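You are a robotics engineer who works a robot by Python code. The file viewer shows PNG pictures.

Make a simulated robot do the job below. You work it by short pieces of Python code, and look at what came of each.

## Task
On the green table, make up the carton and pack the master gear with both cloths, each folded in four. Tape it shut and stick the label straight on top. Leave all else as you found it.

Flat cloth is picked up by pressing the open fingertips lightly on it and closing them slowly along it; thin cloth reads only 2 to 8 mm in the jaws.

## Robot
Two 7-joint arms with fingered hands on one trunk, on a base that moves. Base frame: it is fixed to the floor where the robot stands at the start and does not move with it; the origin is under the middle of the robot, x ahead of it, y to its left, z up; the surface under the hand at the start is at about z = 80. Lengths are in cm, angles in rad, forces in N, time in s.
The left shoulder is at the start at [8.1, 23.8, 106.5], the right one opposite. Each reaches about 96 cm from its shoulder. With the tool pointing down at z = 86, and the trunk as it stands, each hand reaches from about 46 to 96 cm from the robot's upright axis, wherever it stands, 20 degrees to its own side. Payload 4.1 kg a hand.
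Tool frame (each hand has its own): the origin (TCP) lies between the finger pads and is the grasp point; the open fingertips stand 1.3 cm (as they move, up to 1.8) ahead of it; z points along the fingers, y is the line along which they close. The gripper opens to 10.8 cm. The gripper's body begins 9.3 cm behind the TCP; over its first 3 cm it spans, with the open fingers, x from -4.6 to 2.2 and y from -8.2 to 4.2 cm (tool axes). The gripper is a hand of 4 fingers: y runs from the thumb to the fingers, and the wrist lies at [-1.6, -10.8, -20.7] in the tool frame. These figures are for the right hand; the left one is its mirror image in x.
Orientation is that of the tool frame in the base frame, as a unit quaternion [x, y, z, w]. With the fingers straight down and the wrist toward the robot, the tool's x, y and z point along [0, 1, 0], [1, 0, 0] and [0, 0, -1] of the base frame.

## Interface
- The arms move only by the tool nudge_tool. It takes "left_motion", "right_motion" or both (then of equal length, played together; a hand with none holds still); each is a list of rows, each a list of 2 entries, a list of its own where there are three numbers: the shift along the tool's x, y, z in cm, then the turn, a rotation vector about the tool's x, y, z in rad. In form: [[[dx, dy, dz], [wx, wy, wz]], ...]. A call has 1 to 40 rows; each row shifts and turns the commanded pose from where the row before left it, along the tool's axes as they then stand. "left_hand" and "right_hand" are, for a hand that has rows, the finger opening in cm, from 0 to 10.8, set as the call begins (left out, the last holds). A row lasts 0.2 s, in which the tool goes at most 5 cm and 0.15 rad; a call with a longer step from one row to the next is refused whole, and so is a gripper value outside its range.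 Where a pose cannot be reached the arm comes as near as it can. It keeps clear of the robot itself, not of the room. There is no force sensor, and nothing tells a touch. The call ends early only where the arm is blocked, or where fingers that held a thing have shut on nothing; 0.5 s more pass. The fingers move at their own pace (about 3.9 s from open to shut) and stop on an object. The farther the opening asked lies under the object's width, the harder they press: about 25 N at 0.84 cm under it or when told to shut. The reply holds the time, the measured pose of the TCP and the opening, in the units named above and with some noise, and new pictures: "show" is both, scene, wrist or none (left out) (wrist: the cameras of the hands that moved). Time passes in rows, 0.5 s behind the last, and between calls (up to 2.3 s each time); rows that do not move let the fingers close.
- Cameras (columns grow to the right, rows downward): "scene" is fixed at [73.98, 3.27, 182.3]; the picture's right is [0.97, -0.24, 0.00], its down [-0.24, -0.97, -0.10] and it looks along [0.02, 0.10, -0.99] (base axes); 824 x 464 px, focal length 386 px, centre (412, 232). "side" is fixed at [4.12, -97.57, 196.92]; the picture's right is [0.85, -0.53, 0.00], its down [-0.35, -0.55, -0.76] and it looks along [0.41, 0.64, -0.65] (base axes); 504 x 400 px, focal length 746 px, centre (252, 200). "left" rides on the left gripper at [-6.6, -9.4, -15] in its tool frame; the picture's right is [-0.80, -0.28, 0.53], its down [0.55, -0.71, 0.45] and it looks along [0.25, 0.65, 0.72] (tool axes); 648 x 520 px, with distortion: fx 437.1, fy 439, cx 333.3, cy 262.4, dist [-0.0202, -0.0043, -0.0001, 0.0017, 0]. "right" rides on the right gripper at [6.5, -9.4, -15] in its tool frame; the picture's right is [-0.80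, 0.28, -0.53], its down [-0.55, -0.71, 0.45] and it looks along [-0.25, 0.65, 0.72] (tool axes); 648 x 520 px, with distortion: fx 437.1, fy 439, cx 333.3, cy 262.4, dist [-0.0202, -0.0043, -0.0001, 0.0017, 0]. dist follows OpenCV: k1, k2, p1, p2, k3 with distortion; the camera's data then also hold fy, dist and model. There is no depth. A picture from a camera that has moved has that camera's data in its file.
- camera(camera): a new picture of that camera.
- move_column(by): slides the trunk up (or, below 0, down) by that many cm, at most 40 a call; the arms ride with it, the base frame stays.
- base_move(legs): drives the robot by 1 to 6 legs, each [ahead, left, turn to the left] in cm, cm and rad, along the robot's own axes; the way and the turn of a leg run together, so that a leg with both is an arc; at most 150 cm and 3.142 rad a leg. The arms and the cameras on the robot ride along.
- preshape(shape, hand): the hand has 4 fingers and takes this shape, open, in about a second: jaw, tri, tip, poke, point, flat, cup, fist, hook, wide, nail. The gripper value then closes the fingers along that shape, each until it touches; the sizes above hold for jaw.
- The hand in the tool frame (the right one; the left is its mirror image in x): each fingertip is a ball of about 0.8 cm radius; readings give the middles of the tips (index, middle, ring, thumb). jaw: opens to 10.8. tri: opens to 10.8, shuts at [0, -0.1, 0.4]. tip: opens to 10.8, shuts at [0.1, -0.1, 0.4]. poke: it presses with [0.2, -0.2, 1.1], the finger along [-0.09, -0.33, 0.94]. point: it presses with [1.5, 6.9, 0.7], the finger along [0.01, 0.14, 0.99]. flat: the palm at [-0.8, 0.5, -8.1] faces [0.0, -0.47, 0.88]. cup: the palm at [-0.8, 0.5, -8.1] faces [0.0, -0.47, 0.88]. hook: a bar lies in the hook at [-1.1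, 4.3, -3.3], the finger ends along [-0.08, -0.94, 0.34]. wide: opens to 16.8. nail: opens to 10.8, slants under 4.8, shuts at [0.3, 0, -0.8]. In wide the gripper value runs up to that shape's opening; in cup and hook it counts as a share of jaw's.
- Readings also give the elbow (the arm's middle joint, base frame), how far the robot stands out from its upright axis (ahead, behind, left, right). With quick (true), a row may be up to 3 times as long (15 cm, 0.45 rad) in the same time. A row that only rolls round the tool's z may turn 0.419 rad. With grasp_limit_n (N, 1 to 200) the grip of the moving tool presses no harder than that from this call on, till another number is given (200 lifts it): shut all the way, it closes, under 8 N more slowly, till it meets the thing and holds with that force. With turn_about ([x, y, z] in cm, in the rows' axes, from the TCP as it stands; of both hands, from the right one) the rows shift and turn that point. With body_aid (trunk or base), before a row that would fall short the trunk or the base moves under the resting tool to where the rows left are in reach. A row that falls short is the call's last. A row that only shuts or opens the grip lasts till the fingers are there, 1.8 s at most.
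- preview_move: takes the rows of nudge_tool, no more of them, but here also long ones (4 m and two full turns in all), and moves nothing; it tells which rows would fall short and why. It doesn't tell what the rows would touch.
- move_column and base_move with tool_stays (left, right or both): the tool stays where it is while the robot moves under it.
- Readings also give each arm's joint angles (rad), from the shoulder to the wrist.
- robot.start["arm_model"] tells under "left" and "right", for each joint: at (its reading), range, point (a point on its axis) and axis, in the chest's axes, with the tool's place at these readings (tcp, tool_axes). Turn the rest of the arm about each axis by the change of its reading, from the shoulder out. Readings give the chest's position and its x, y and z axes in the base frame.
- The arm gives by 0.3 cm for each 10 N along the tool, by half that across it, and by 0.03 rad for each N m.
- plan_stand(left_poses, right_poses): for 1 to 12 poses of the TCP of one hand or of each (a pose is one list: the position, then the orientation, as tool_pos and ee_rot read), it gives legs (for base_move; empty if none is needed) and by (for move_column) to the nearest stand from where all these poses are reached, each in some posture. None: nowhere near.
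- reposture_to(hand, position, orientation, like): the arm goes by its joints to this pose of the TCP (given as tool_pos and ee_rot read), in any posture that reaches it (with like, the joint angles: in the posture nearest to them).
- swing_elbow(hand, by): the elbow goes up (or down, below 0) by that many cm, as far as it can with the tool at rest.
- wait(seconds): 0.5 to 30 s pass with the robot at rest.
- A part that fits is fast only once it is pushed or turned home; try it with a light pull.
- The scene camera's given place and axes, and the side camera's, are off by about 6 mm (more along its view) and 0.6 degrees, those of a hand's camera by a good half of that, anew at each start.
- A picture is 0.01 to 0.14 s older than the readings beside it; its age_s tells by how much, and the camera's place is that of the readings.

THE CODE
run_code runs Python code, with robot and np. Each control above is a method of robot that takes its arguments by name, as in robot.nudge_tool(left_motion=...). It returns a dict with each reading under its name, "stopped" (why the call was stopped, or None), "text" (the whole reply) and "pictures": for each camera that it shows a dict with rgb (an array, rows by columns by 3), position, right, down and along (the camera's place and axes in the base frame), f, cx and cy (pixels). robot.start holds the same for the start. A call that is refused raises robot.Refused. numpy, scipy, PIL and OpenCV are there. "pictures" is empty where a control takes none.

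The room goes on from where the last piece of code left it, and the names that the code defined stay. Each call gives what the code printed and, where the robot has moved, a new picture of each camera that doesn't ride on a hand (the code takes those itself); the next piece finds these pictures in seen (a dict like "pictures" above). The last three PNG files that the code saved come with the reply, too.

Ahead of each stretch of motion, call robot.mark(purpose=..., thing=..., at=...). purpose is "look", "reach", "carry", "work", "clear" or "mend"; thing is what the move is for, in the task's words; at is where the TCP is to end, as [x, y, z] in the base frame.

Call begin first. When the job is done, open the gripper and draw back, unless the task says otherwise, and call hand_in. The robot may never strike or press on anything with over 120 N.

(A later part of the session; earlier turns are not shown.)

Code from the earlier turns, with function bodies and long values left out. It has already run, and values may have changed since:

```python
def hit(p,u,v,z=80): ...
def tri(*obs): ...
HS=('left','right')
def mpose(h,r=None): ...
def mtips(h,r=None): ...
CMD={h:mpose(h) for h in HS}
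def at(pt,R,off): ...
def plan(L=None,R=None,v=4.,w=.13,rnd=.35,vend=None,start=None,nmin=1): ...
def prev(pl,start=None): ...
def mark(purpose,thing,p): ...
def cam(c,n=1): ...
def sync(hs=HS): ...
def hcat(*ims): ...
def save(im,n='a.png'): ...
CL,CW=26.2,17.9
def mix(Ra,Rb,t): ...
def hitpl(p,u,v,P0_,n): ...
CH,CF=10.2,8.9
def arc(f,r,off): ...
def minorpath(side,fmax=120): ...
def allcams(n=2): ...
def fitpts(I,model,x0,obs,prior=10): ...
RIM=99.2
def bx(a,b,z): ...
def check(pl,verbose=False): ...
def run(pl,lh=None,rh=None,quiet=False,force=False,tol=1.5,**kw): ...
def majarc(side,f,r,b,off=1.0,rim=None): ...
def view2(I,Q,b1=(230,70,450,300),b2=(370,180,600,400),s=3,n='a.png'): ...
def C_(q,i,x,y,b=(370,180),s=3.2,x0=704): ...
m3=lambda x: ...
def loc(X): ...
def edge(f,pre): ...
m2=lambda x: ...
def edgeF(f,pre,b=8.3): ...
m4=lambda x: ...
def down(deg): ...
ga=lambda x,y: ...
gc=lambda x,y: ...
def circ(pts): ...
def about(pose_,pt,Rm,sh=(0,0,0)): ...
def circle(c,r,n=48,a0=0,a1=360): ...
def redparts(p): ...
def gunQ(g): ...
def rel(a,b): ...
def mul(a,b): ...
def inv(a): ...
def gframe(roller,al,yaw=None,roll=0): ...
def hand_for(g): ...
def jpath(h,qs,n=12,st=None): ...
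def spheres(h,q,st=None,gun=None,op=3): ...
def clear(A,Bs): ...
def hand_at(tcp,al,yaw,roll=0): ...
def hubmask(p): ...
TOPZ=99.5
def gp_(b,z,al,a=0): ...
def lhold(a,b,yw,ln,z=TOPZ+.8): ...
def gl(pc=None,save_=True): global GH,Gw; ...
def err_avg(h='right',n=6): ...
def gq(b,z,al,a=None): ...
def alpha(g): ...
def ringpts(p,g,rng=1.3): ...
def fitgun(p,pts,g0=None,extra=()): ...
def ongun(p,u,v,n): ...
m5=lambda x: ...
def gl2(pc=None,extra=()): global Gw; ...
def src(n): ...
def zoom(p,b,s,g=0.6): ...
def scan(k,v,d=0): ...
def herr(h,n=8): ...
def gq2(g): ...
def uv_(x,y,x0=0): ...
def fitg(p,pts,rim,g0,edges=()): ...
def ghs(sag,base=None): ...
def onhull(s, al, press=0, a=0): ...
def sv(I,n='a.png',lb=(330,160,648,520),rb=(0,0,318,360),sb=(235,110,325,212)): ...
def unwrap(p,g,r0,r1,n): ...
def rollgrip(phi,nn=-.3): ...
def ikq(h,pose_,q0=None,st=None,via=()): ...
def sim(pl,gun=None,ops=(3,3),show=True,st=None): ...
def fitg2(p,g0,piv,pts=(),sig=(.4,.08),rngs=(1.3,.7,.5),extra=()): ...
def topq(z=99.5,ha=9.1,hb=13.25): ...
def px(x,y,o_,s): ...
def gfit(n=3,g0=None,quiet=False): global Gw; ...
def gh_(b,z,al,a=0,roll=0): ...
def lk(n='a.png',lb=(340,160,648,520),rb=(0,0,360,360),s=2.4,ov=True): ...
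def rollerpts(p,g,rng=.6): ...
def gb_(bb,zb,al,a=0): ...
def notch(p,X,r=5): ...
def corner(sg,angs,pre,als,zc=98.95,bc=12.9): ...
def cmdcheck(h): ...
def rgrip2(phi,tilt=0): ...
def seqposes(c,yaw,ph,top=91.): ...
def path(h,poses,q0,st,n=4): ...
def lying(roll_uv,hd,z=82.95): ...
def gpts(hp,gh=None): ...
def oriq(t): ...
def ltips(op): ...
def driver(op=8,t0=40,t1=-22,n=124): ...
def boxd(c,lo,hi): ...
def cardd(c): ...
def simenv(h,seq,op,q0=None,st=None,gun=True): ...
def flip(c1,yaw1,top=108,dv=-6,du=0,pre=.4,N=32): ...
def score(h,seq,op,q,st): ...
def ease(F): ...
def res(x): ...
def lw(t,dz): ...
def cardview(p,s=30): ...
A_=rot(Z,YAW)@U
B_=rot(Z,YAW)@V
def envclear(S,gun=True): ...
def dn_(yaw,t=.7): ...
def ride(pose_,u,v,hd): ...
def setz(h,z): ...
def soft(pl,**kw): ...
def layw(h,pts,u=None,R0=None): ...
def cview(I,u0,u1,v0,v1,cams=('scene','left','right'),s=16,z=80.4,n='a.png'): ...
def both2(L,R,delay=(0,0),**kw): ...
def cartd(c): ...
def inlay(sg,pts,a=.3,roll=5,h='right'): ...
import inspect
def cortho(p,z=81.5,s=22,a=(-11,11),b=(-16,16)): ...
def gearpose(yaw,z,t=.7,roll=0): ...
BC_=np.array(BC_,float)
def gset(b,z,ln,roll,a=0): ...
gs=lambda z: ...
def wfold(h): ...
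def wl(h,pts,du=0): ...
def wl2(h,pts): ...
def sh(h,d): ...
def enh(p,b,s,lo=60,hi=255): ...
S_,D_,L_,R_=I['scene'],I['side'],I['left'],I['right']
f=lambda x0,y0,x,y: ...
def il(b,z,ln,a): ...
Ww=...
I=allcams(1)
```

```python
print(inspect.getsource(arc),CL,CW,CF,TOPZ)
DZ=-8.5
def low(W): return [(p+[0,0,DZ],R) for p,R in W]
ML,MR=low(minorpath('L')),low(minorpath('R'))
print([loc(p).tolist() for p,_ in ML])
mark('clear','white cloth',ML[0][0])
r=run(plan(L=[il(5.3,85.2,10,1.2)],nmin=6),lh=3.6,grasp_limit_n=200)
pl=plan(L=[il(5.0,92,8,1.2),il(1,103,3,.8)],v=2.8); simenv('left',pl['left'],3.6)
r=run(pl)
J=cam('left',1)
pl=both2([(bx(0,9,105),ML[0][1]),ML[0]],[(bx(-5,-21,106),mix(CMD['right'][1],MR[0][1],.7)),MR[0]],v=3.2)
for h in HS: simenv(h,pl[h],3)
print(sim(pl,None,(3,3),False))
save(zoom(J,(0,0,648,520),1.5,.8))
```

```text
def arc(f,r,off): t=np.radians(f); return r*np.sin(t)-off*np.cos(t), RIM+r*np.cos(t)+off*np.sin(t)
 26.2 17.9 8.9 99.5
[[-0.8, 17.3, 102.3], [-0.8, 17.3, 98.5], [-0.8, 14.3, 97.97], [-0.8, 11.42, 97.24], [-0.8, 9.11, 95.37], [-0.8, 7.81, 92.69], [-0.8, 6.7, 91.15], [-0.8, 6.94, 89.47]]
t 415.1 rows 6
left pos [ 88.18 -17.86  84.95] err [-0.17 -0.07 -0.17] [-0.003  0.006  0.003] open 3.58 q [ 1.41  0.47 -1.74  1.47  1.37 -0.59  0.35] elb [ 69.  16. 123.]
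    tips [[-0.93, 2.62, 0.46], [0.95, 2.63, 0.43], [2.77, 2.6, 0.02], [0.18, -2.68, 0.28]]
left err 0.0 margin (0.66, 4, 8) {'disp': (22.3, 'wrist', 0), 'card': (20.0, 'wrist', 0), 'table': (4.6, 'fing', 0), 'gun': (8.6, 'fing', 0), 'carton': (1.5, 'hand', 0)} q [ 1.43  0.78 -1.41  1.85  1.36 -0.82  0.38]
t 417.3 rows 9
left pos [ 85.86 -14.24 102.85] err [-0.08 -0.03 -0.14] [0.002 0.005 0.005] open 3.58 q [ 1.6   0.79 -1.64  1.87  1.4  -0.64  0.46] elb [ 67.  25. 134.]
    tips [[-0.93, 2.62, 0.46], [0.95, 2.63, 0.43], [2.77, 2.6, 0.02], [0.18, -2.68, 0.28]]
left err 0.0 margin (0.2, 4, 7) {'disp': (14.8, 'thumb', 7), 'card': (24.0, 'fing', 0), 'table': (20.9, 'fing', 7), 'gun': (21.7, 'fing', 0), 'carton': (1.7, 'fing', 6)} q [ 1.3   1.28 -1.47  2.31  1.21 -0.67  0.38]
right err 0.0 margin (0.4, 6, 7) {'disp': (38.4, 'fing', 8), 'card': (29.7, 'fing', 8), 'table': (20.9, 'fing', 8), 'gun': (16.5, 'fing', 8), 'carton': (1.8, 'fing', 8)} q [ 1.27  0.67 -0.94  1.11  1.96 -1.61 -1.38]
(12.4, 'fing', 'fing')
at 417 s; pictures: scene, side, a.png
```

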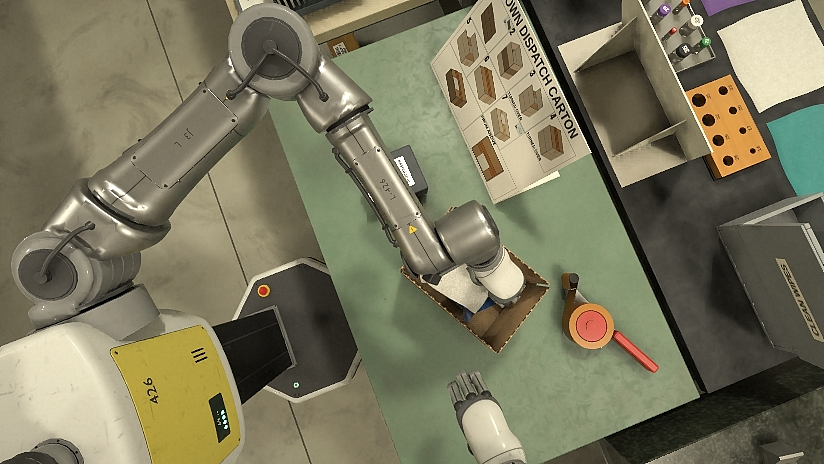

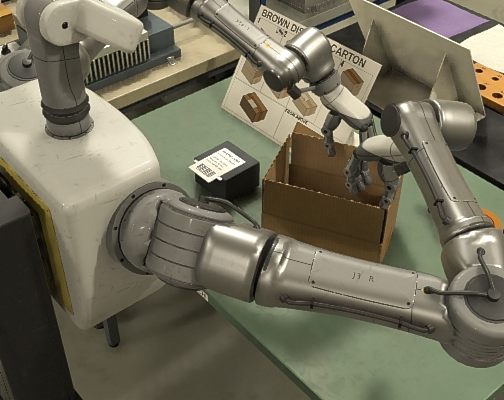

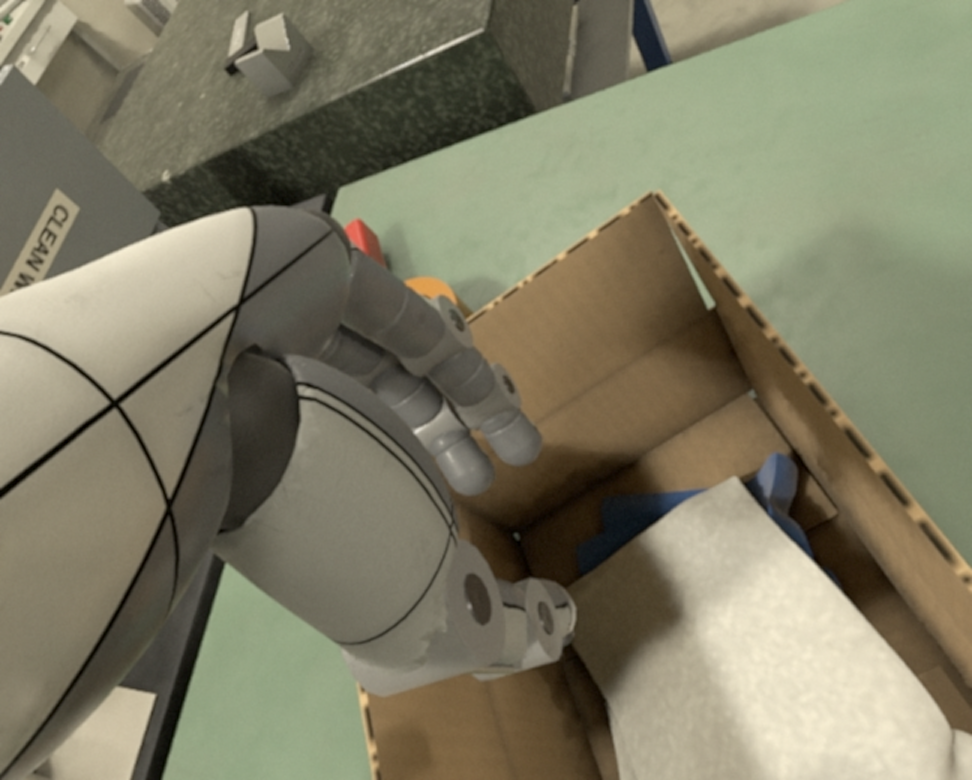

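```python
mark('reach','carton short flaps',ML[1][0])
r=run(pl,lh=1.2,rh=1.2)
I=allcams(3); save(hcat(cortho(I['scene'],z=83,s=26),cortho(I['left'],z=83,s=26)),'a.png'); save(hcat(zoom(I['left'],(230,120,648,520),2,.8),zoom(I['right'],(0,120,418,520),2,.8)),'b.png')
```

```text
t 420.3 rows 9
left pos [ 75.89   1.89 102.2 ] err [-0.11 -0.01 -0.1 ] [0.004 0.003 0.003] open 1.03 q [ 1.46  1.29 -1.68  2.33  1.15 -0.57  0.47] elb [ 55.  40. 134.]
    tips [[-0.77, 1.44, 0.39], [1.03, 1.37, 0.49], [2.84, 1.38, -0.01], [-0.01, -1.44, 0.4]]
right pos [ 92.49 -28.51 102.3 ] err [0.04 0.03 0.  ] [ 0.    -0.002  0.001] open 1.06 q [ 1.24  0.67 -0.85  1.15  1.91 -1.64 -1.35] elb [ 67. -50. 122.]
    tips [[0.82, 1.26, 0.4], [-1.01, 1.44, 0.43], [-2.77, 1.37, 0.0], [0.0, -1.37, 0.41]]
at 420 s; pictures: scene, side, a.png, b.png
```

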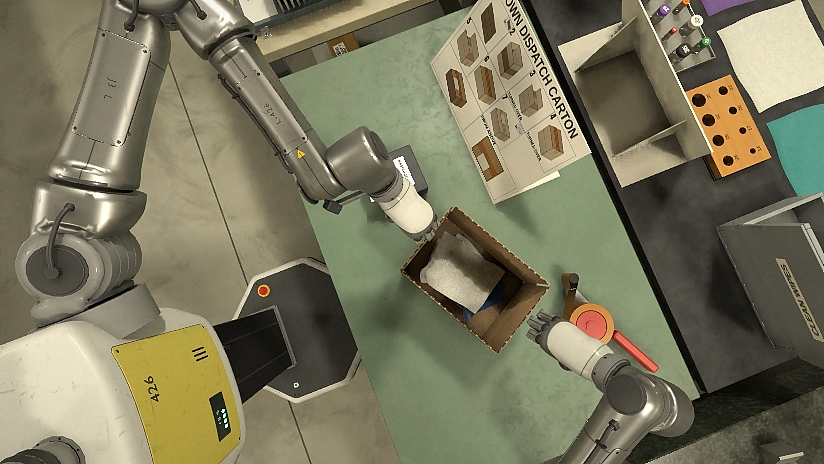

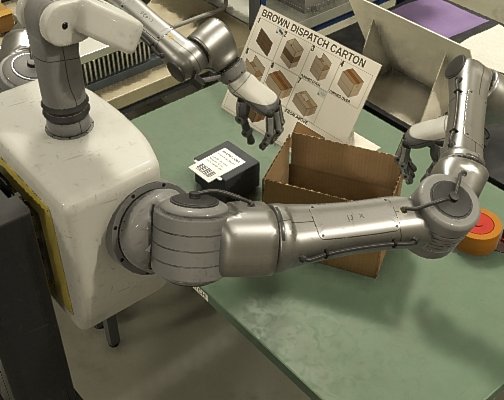

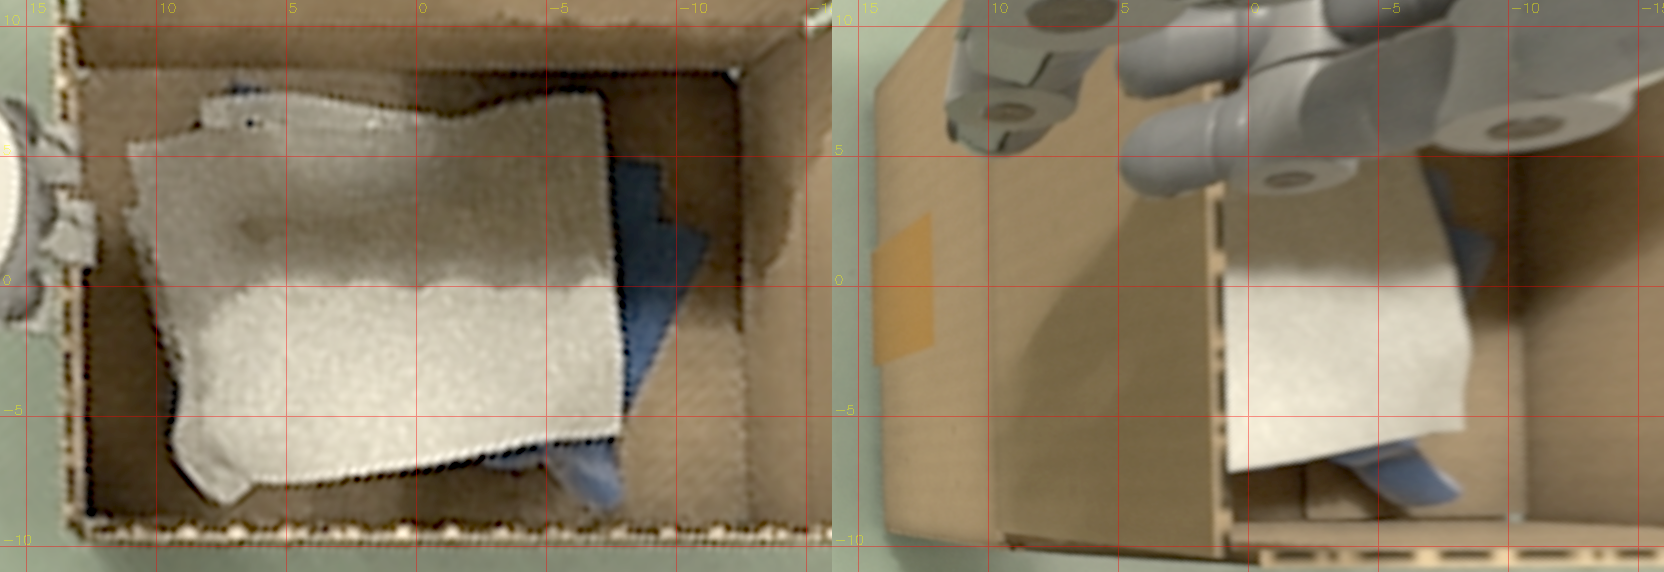

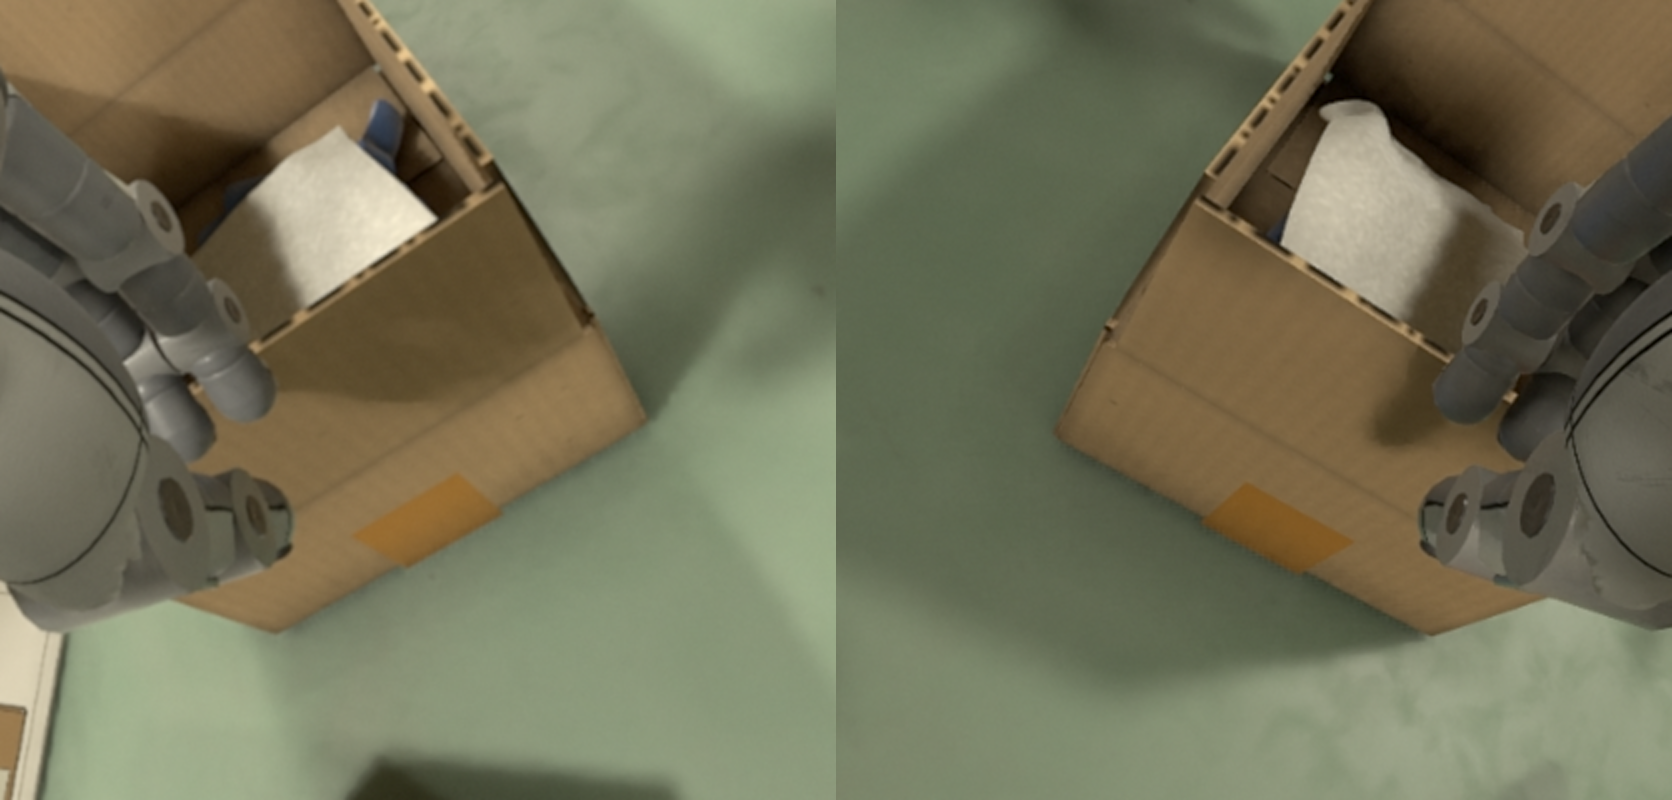

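```python
L_,R_=I['left'],I['right']
cs=[hit(L_,552.3,329.8,80.1),hit(L_,367.3,435.8,80.1),hit(R_,110.3,335.8,80.1),hit(R_,297.8,437.3,80.1)]
print([loc(c).tolist() for c in cs])
print('L flap near top',loc(hit(L_,479.8,211.3,99.5)),'N flap left top',loc(hit(L_,476,200,99.6)),'R flap near top',loc(hit(R_,181,219.5,99.5)),'N flap right top',loc(hit(R_,187,208,99.6)))
print('hinge L',loc(hitpl(L_,230+592/2,120+322/2,bx(0,13.4,0),B_)),'hinge R',loc(hitpl(R_,(1112-836)/2,120+340/2,bx(0,-13.4,0),B_)),RIM)
pl=plan(L=ML[1:],R=MR[1:],v=1.8)
for h in HS: simenv(h,pl[h],1.2)
print(sim(pl,None,(1.2,1.2),False),len(pl['left']))
```

```text
[[-9.54, 12.76, 80.1], [8.84, 13.22, 80.1], [-9.52, -13.21, 80.1], [8.99, -13.06, 80.1]]
L flap near top [-8.93 13.43 99.5 ] N flap left top [-9.1  12.81 99.6 ] R flap near top [ -9.01 -13.71  99.5 ] N flap right top [ -9.11 -13.01  99.6 ]
hinge L [-9.36 13.4  90.9 ] hinge R [ -9.27 -13.4   90.09] 99.2
left err 0.0 margin (0.21, 4, 0) {'disp': (12.1, 'thumb', 2), 'card': (18.1, 'fing', 12), 'table': (8.1, 'fing', 12), 'gun': (21.7, 'fing', 11), 'carton': (-1.7, 'thumb', 7)} q [ 1.09  0.88 -1.45  1.99  0.92 -0.7   0.46]
right err 0.0 margin (0.38, 6, 0) {'disp': (25.6, 'fing', 12), 'card': (21.2, 'fing', 12), 'table': (8.1, 'fing', 12), 'gun': (12.9, 'thumb', 12), 'carton': (-1.7, 'thumb', 7)} q [ 1.11  0.55 -1.03  1.27  1.83 -1.36 -1.28]
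(4.7, 'hand', 'hand') 13
at 420 s; pictures: none, as the robot has not moved
```

```python
BC_[:2]=BC_[:2]-.18*A_[:2]-.05*B_[:2]
ML,MR=low(minorpath('L')),low(minorpath('R'))
pl=plan(L=ML[1:],R=MR[1:],v=1.7)
mark('work','carton short flaps',ML[-1][0])
r=soft(pl)
I=allcams(1); save(hcat(cortho(I['scene'],z=90,s=22),zoom(I['left'],(130,80,648,520),1.2,.8),zoom(I['right'],(0,80,518,520),1.2,.8)),'a.png')
```

```text
STOPPED stopped in row 8 (left hand): the arm was blocked; the commanded pose is now the measured one
time_s: 422.2
left_tool_pos: [77.39, 8.81, 99.25]
left_ee_rot: [0.946, 0.324, 0.016, -0.001]
left_opening: 0.71
left_shape: jaw
left_fingertips: [[-0.72, -0.14, 0.05], [0.95, 0.21, -0.3], [2.69, 0.54, -0.33], [-0.09, -1.45, 0.37]]
left_joint angles: [1.37, 1.147, -1.644, 2.234, 0.962, -0.609, 0.618]
left_elbow: [53.5, 45.1, 130.4]
right_tool_pos: [93.63, -13.86, 99.42]
right_ee_rot: [-0.289, 0.957, -0.006, 0.019]
right_opening: 1.0
right_shape: jaw
right_fingertips: [[0.77, 0.42, 0.15], [-0.98, 0.64, -0.1], [-2.69, 0.96, -0.1], [-0.05, -1.52, 0.34]]
right_joint angles: [1.173, 0.661, -0.873, 1
left pos [77.88 -1.43 99.25] err [-2.91  5.91  9.78] [ 0.008 -0.031  0.032] open 0.71 q [ 1.37  1.15 -1.64  2.23  0.96 -0.61  0.62] elb [ 59.  38. 130.]
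    tips [[-0.72, -0.14, 0.05], [0.95, 0.21, -0.3], [2.69, 0.54, -0.33], [-0.09, -1.45, 0.37]]
right pos [ 91.   -26.04  99.42] err [ 3.61 -6.49  9.95] [-0.005 -0.04  -0.041] open 1.0 q [ 1.17  0.66 -0.87  1.26  1.84 -1.53 -1.27] elb [ 66. -51. 119.]
    tips [[0.77, 0.42, 0.15], [-0.98, 0.64, -0.1], [-2.69, 0.96, -0.1], [-0.05, -1.52, 0.34]]
at 422 s; pictures: scene, side, a.png
```

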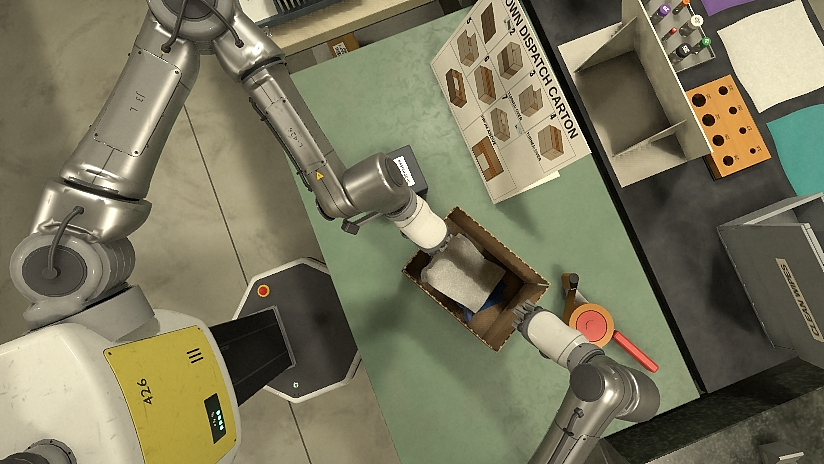

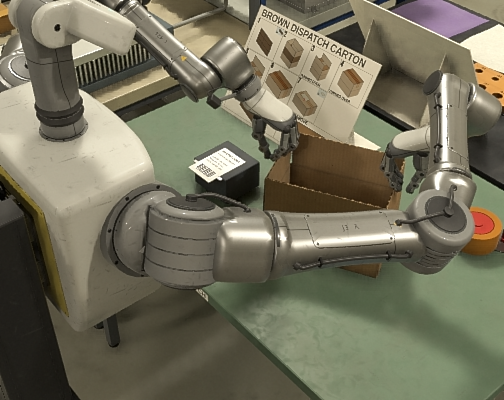

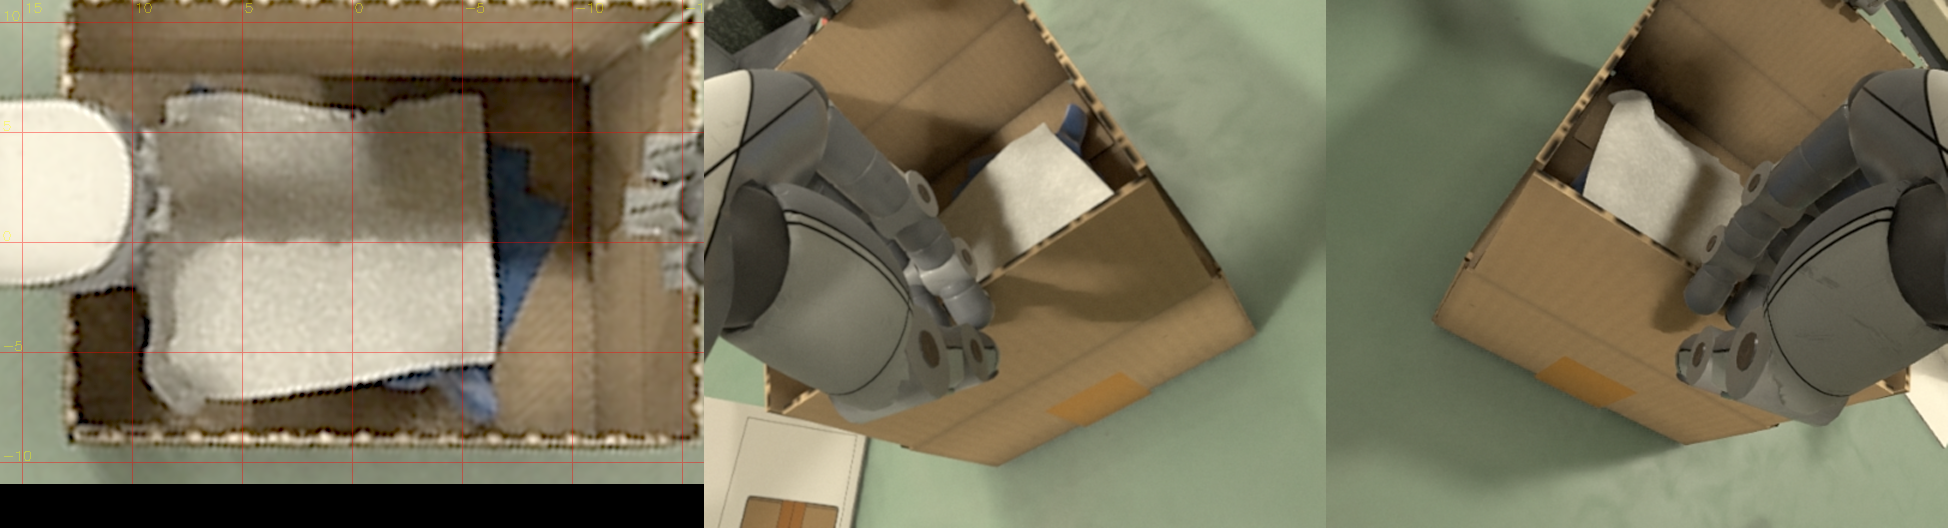

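```python
I=allcams(3); L_,R_,S_=I['left'],I['right'],I['scene']
save(hcat(zoom(L_,(440,150,600,370),4,.8),zoom(R_,(70,150,230,370),4,.8),zoom(L_,(160,340,330,480),4,.8)),'a.png')
save(hcat(zoom(S_,(390,195,565,365),6,.7),zoom(I['side'],(255,115,415,285),5,.7)),'b.png')
save(hcat(zoom(R_,(400,340,560,480),4,.8),zoom(R_,(230,0,480,140),4,.8)),'c.png')
print(loc(mpose('left')[0]),loc(mpose('right')[0]),[loc(t).tolist() for h in HS for t in mtips(h)])
```

```text
[-0.55 13.52 99.25] [ -0.71 -14.37  99.42] [[-1.27, 13.64, 99.18], [0.4, 13.34, 99.58], [2.15, 13.07, 99.67], [-0.67, 14.96, 98.87], [-1.46, -13.92, 99.24], [0.29, -13.76, 99.54], [2.01, -13.51, 99.59], [-0.71, -15.89, 99.12]]
at 422 s; pictures: a.png, b.png, c.png
```

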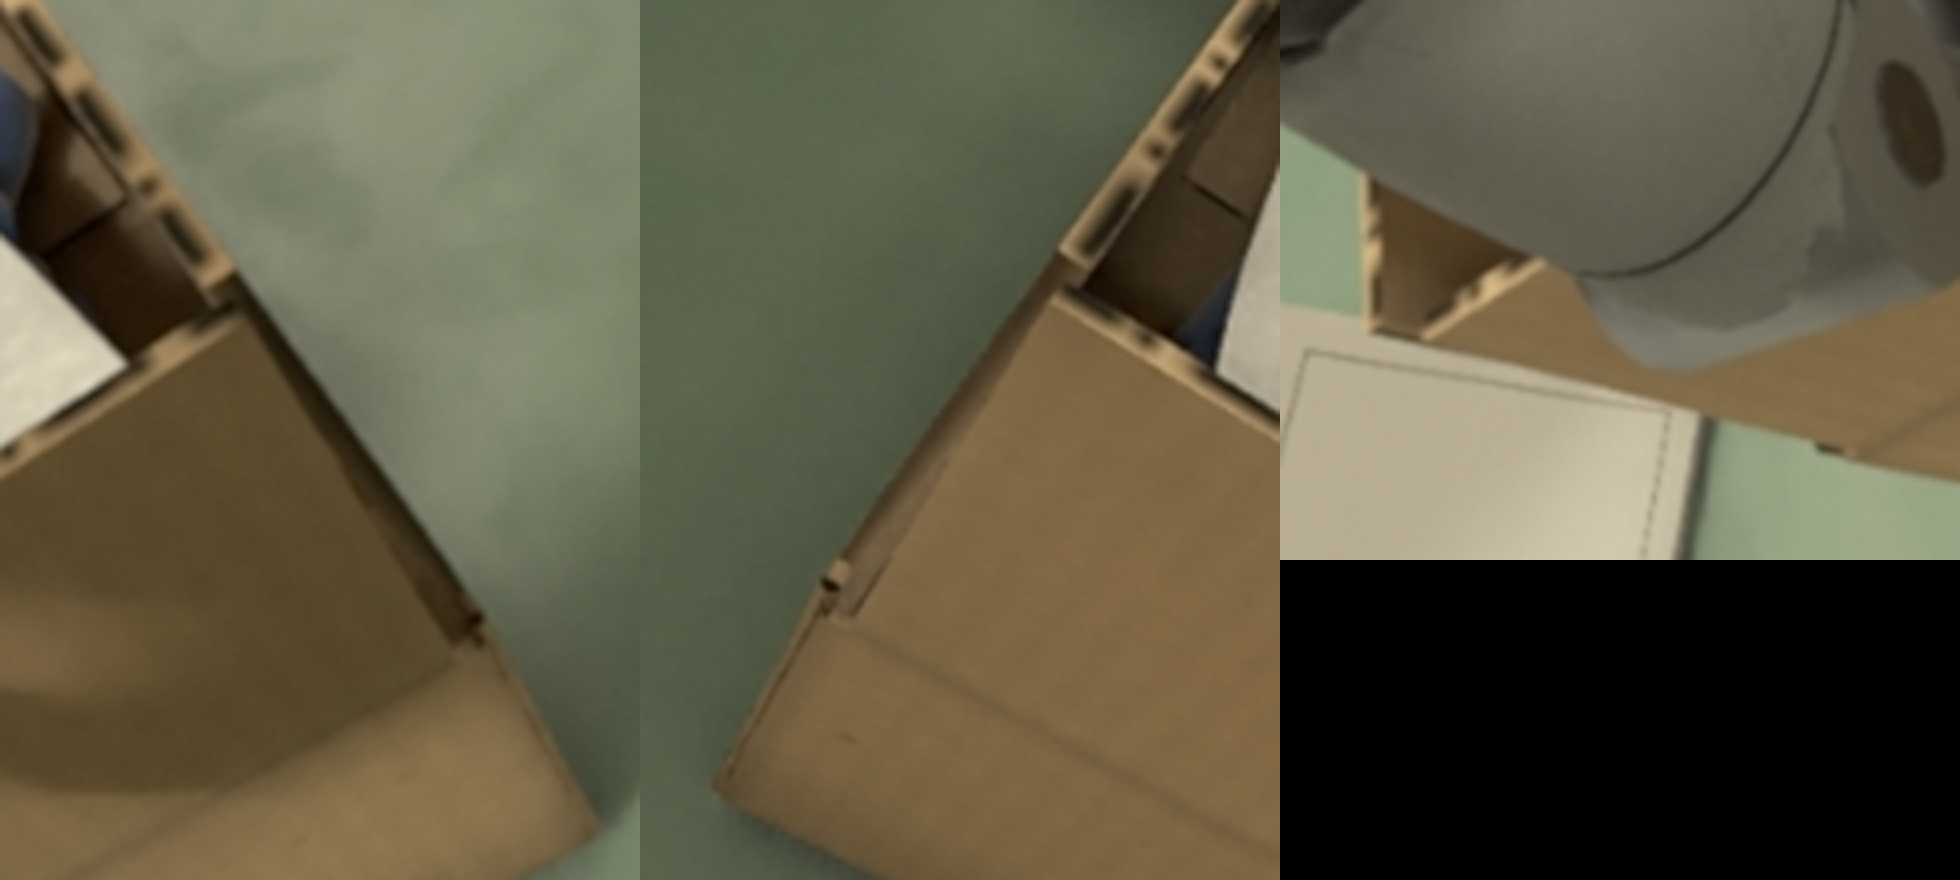

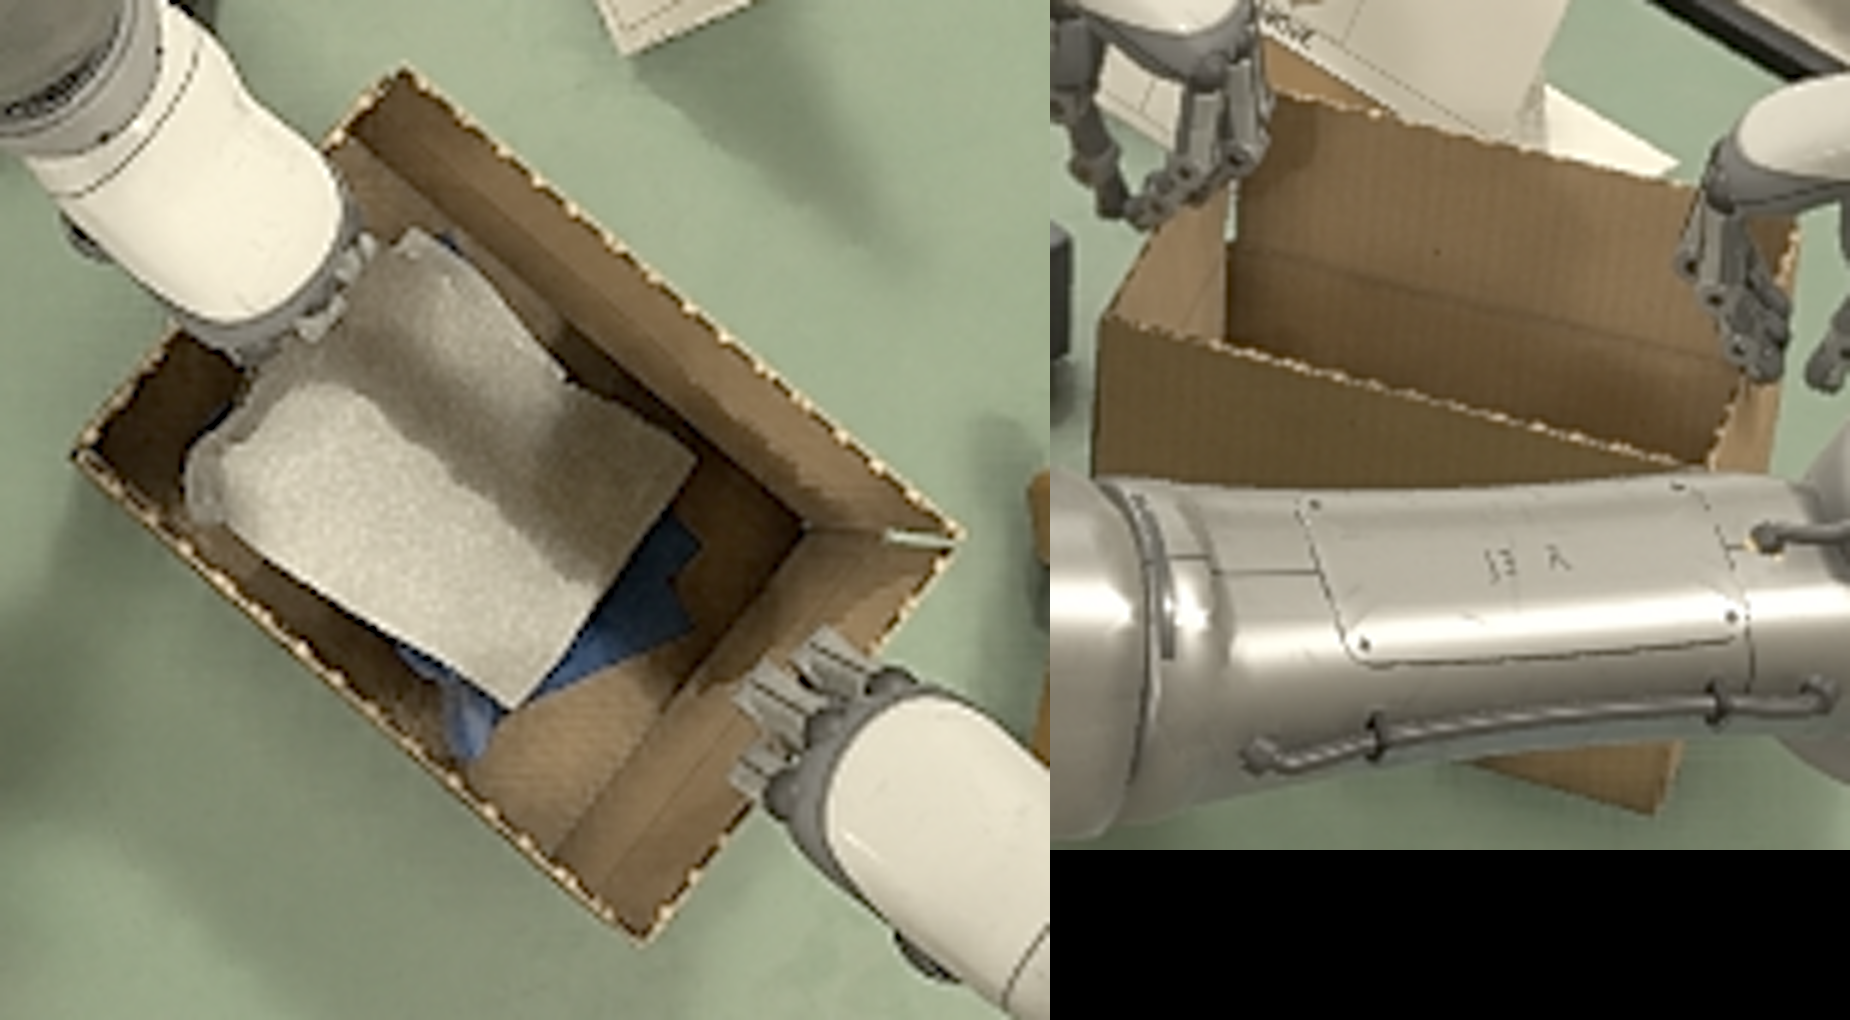

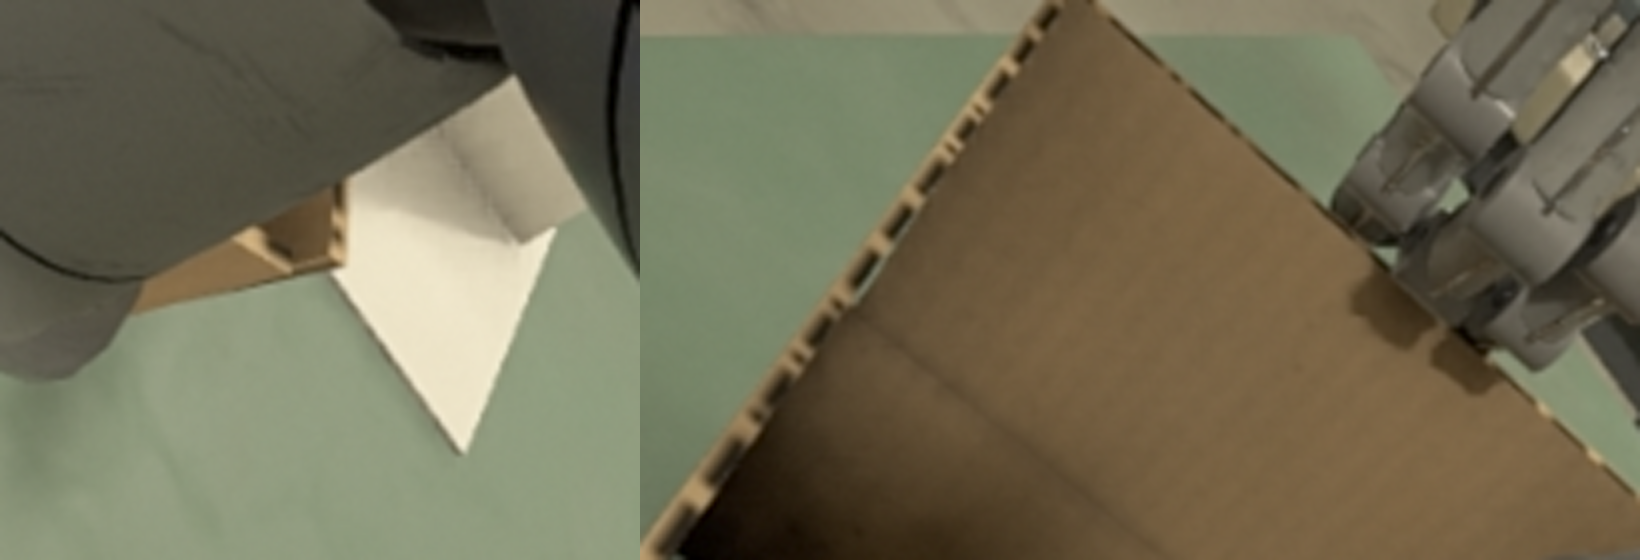

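```python
HZ=90.6
def tipat(h,R,k,pt,op=1.2):
    y=op/2+.8; t=np.array([[.85,y,.42],[-1.0,y,.42],[-2.8,y,0.],[-.05,-y,.37]]); t[:,0]*=(1 if h=='right' else -1)
    return at(pt,R,t[k])
RL0,RR0=ML[0][1],MR[0][1]
def spread(h,th,r=7.4,off=.97,b=0,dz=0):
    s=1 if h=='left' else -1; t=np.radians(th)
    return tipat(h,RL0 if h=='left' else RR0,2 if h=='left' else 0,bx(s*(8.95+r*np.sin(t)-off*np.cos(t)),b,HZ+r*np.cos(t)+off*np.sin(t)+dz))
sync(HS)
WL=[(bx(-.7,15.3,99.8),RL0),(bx(-.3,14.5,103),RL0),spread('left',-12,dz=4.6,b=3),spread('left',-10,b=.5),spread('left',5),spread('left',20),spread('left',35)]
WR=[(bx(-.7,-15.8,99.9),RR0),(bx(-1,-15,103),RR0),spread('right',-12,dz=4.6,b=-3),spread('right',-10,b=-.5),spread('right',5),spread('right',20),spread('right',35)]
pl=plan(L=WL,R=WR,v=2.2)
for h in HS: simenv(h,pl[h],1.2)
print(sim(pl,None,(1.2,1.2),False),len(pl['left'])); print([loc(p).tolist() for p,_ in pl['left']]); print(prev(pl)[:100])
```

```text
left err 0.0 margin (0.27, 4, 1) {'disp': (14.2, 'thumb', 0), 'card': (13.0, 'fing', 13), 'table': (15.8, 'thumb', 13), 'gun': (17.8, 'fing', 13), 'carton': (-1.1, 'thumb', 12)} q [ 1.31  0.78 -1.39  1.61  1.46 -0.73  0.03]
right err 0.0 margin (0.4, 6, 1) {'disp': (26.8, 'fing', 9), 'card': (27.5, 'fing', 9), 'table': (16.2, 'fing', 13), 'gun': (14.7, 'fing', 0), 'carton': (-0.9, 'fing', 13)} q [ 1.09  0.82 -1.03  1.89  1.85 -1.25 -0.9 ]
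(2.6, 'hand', 'hand') 14
[[-0.65, 14.68, 99.61], [-0.52, 14.94, 101.23], [-0.06, 13.88, 102.8], [0.69, 11.99, 102.81], [1.43, 10.1, 102.67], [2.17, 8.2, 102.52], [2.91, 6.31, 102.36], [3.58, 4.44, 101.82], [3.78, 3.21, 100.09], [3.93, 2.15, 98.2], [5.71, 1.45, 98.02], [7.57, 1.4, 97.89], [8.85, 1.4, 97.49], [9.6, 1.4, 97.22]]
every row is in reach
left fingertips at the last pose, as now bent (base frame): [[92.6, 3.5, 96.0]
at 422 s; pictures: scene, side
```

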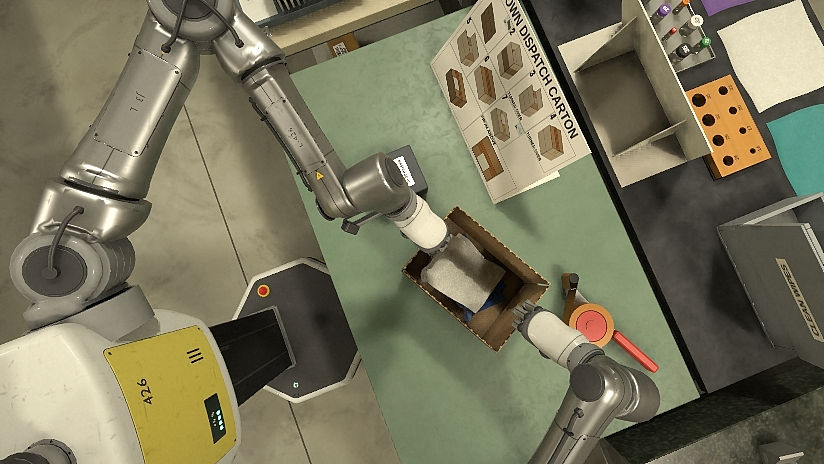

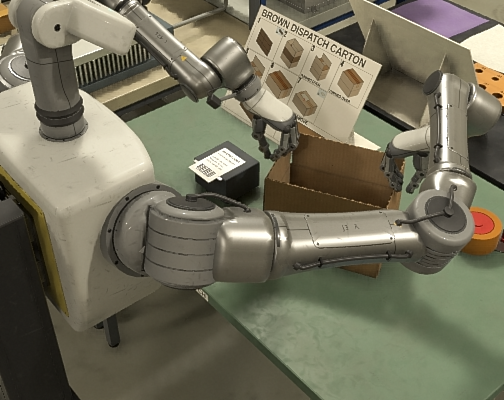

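```python
WL=[(bx(-.7,15.5,99.8),RL0),(bx(-.3,14.8,103),RL0),spread('left',-9,dz=4.6,b=4),spread('left',-6,b=1.2),spread('left',5,b=.8),spread('left',20,b=.5),spread('left',35,b=.5)]
WR=[(bx(-.7,-16,99.9),RR0),(bx(-1,-15.2,103),RR0),spread('right',-13,dz=4.6,b=-4),spread('right',-10,b=-1.2),spread('right',5,b=-.8),spread('right',20,b=-.5),spread('right',35,b=-.5)]
pl=plan(L=WL,R=WR,v=1.9); print(sim(pl,None,(1.2,1.2),False))
mark('mend','carton long flaps',WR[-1][0])
r=soft(pl)
I=allcams(1); save(hcat(cortho(I['scene'],z=95,s=18,a=(-17,17),b=(-18,18)),zoom(I['left'],(0,0,648,520),1,.8),zoom(I['right'],(0,0,648,520),1,.8)),'a.png')
```

```text
(3.6, 'fing', 'hand')
t 426.2 rows 16
left pos [92.45 -8.16 96.06] err [ 0.12 -1.33 -1.16] [-0.008  0.019 -0.022] open 0.73 q [ 1.48  0.78 -1.66  1.63  1.6  -0.53  0.04] elb [ 67.  26. 130.]
    tips [[-0.86, 1.2, 0.51], [1.05, 1.14, 0.38], [2.75, 1.12, -0.06], [0.02, -1.36, 0.25]]
right pos [ 75.18 -19.61  97.05] err [-0.36  0.63 -0.59] [0.001 0.014 0.009] open 1.07 q [ 1.    0.78 -0.92  1.92  1.79 -1.34 -0.87] elb [ 62. -56. 116.]
    tips [[0.8, 1.19, 0.36], [-0.97, 1.38, 0.39], [-2.81, 1.39, 0.14], [-0.01, -1.43, 0.42]]
time_s: 426.2
left_tool_pos: [92.72, 4.06, 96.06]
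left_ee_rot: [0.954, 0.298, -0.01, 0.002]
left_opening: 0.73
left_shape: jaw
left_fingertips: [[-0.86, 1.2, 0.51], [1.05, 1.14, 0.38], [2.75, 1.12, -0.06], [0.02, -1.36, 0.25]]
left_joint angles: [1.478, 0.784, -1.656, 1.63, 1.604, -0.527, 0.038]
lef ... 01, -1.43, 0.42]]
right_joint angles: [1.0, 0.778, -0.925, 1.918, 1.787, -1.337, -0.871]
right_elbow: [68.7, -47.7, 115.6]
left joints allow a turn about the tool's z of: [1.222, 0.0]
right joints allow a turn about the tool's z of: [2.269, -2.618]
trunk travel left (down, up): [-77.3, 16.7]
robot x, y, heading: [24.21, -9.5, 0.125]
stands out: [76.0, 29.0, 47.0, 51.0]
chest position: [24.54, -9.66, 126.65]
chest axes: [[0.9917, 0.1284, -0.0043], [-0.1284, 0.9917, 0.0003], [0.0043, 0.0003, 1.0]]
left pos [92.45 -8.16 96.06] err [ 0.12 -1.33 -1.16] [-0.008  0.019 -0.022] open 0.73 q [ 1.48  0.78 -1.66  1.63  1.6  -0.53  0.04] elb [ 67.  26. 130.]
    tips [[-0.86, 1.2, 0.51], [1.05, 1.14, 0.38], [2.75, 1.12, -0.06], [0.02, -1.36, 0.25]]
right pos [ 75.18 -19.61  97.05] err [-0.36  0.63 -0.59] [0.001 0.014 0.009] open 1.07 q [ 1.    0.78 -0.92  1.92  1.79 -1.34 -0.87] elb [ 62. -56. 116.]
    tips [[0.8, 1.19, 0.36], [-0.97, 1.38, 0.39], [-2.81, 1.39, 0.14], [-0.01, -1.43, 0.42]]
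Traceback (most recent call last):
  File "code230", line 5, in <module>
    r=soft(pl)
  File "code168", line 4, in soft
    try: return run(pl,**kw)
                ~~~^^^^^^^^^
  File "code43", line 14, in run
    print(r['text'][:300],'...',r['text'][-500:]); status(list(pl)); sync(list(pl)); raise RuntimeError('fell short')
                                                                                     ^^^^^^^^^^^^^^^^^^^^^^^^^^^^^^^^
RuntimeError: fell short
at 426 s; pictures: scene, side
```

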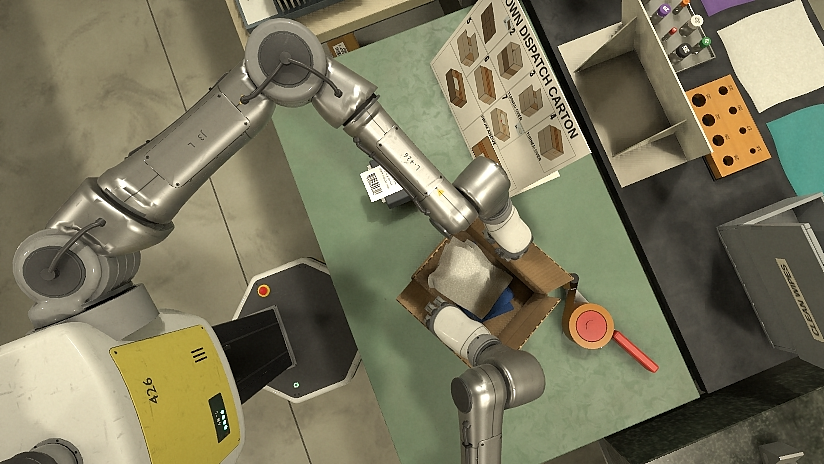

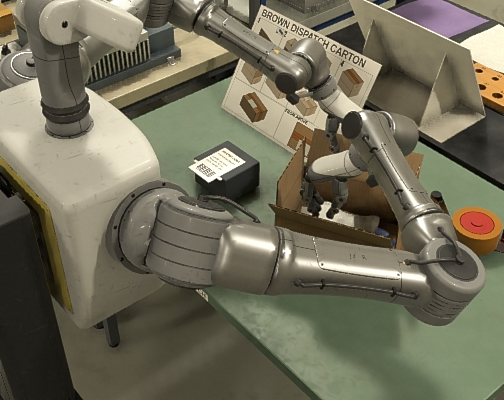

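```python
for h in HS: cmdcheck(h)
I=allcams(2); save(hcat(cortho(I['scene'],z=91,s=18,a=(-17,17),b=(-19,19)),zoom(I['left'],(0,0,648,520),1,.8),zoom(I['right'],(0,0,648,520),1,.8)),'a.png')
print([loc(t).tolist() for h in HS for t in mtips(h)])
```

```text
left robot cmd - CMD [ 0.19  0.28 -0.07]  robot cmd - measured [ 0.19  0.28 -0.07]
right robot cmd - CMD [-0.16  0.08 -0.12]  robot cmd - measured [-0.16  0.08 -0.12]
[[8.18, -0.5, 95.56], [10.09, -0.49, 95.66], [11.8, -0.5, 96.06], [9.12, 2.04, 95.81], [-12.38, 0.01, 96.71], [-10.61, 0.21, 96.66], [-8.77, 0.24, 96.89], [-11.55, -2.61, 96.62]]
at 426 s; pictures: scene, side, a.png
```

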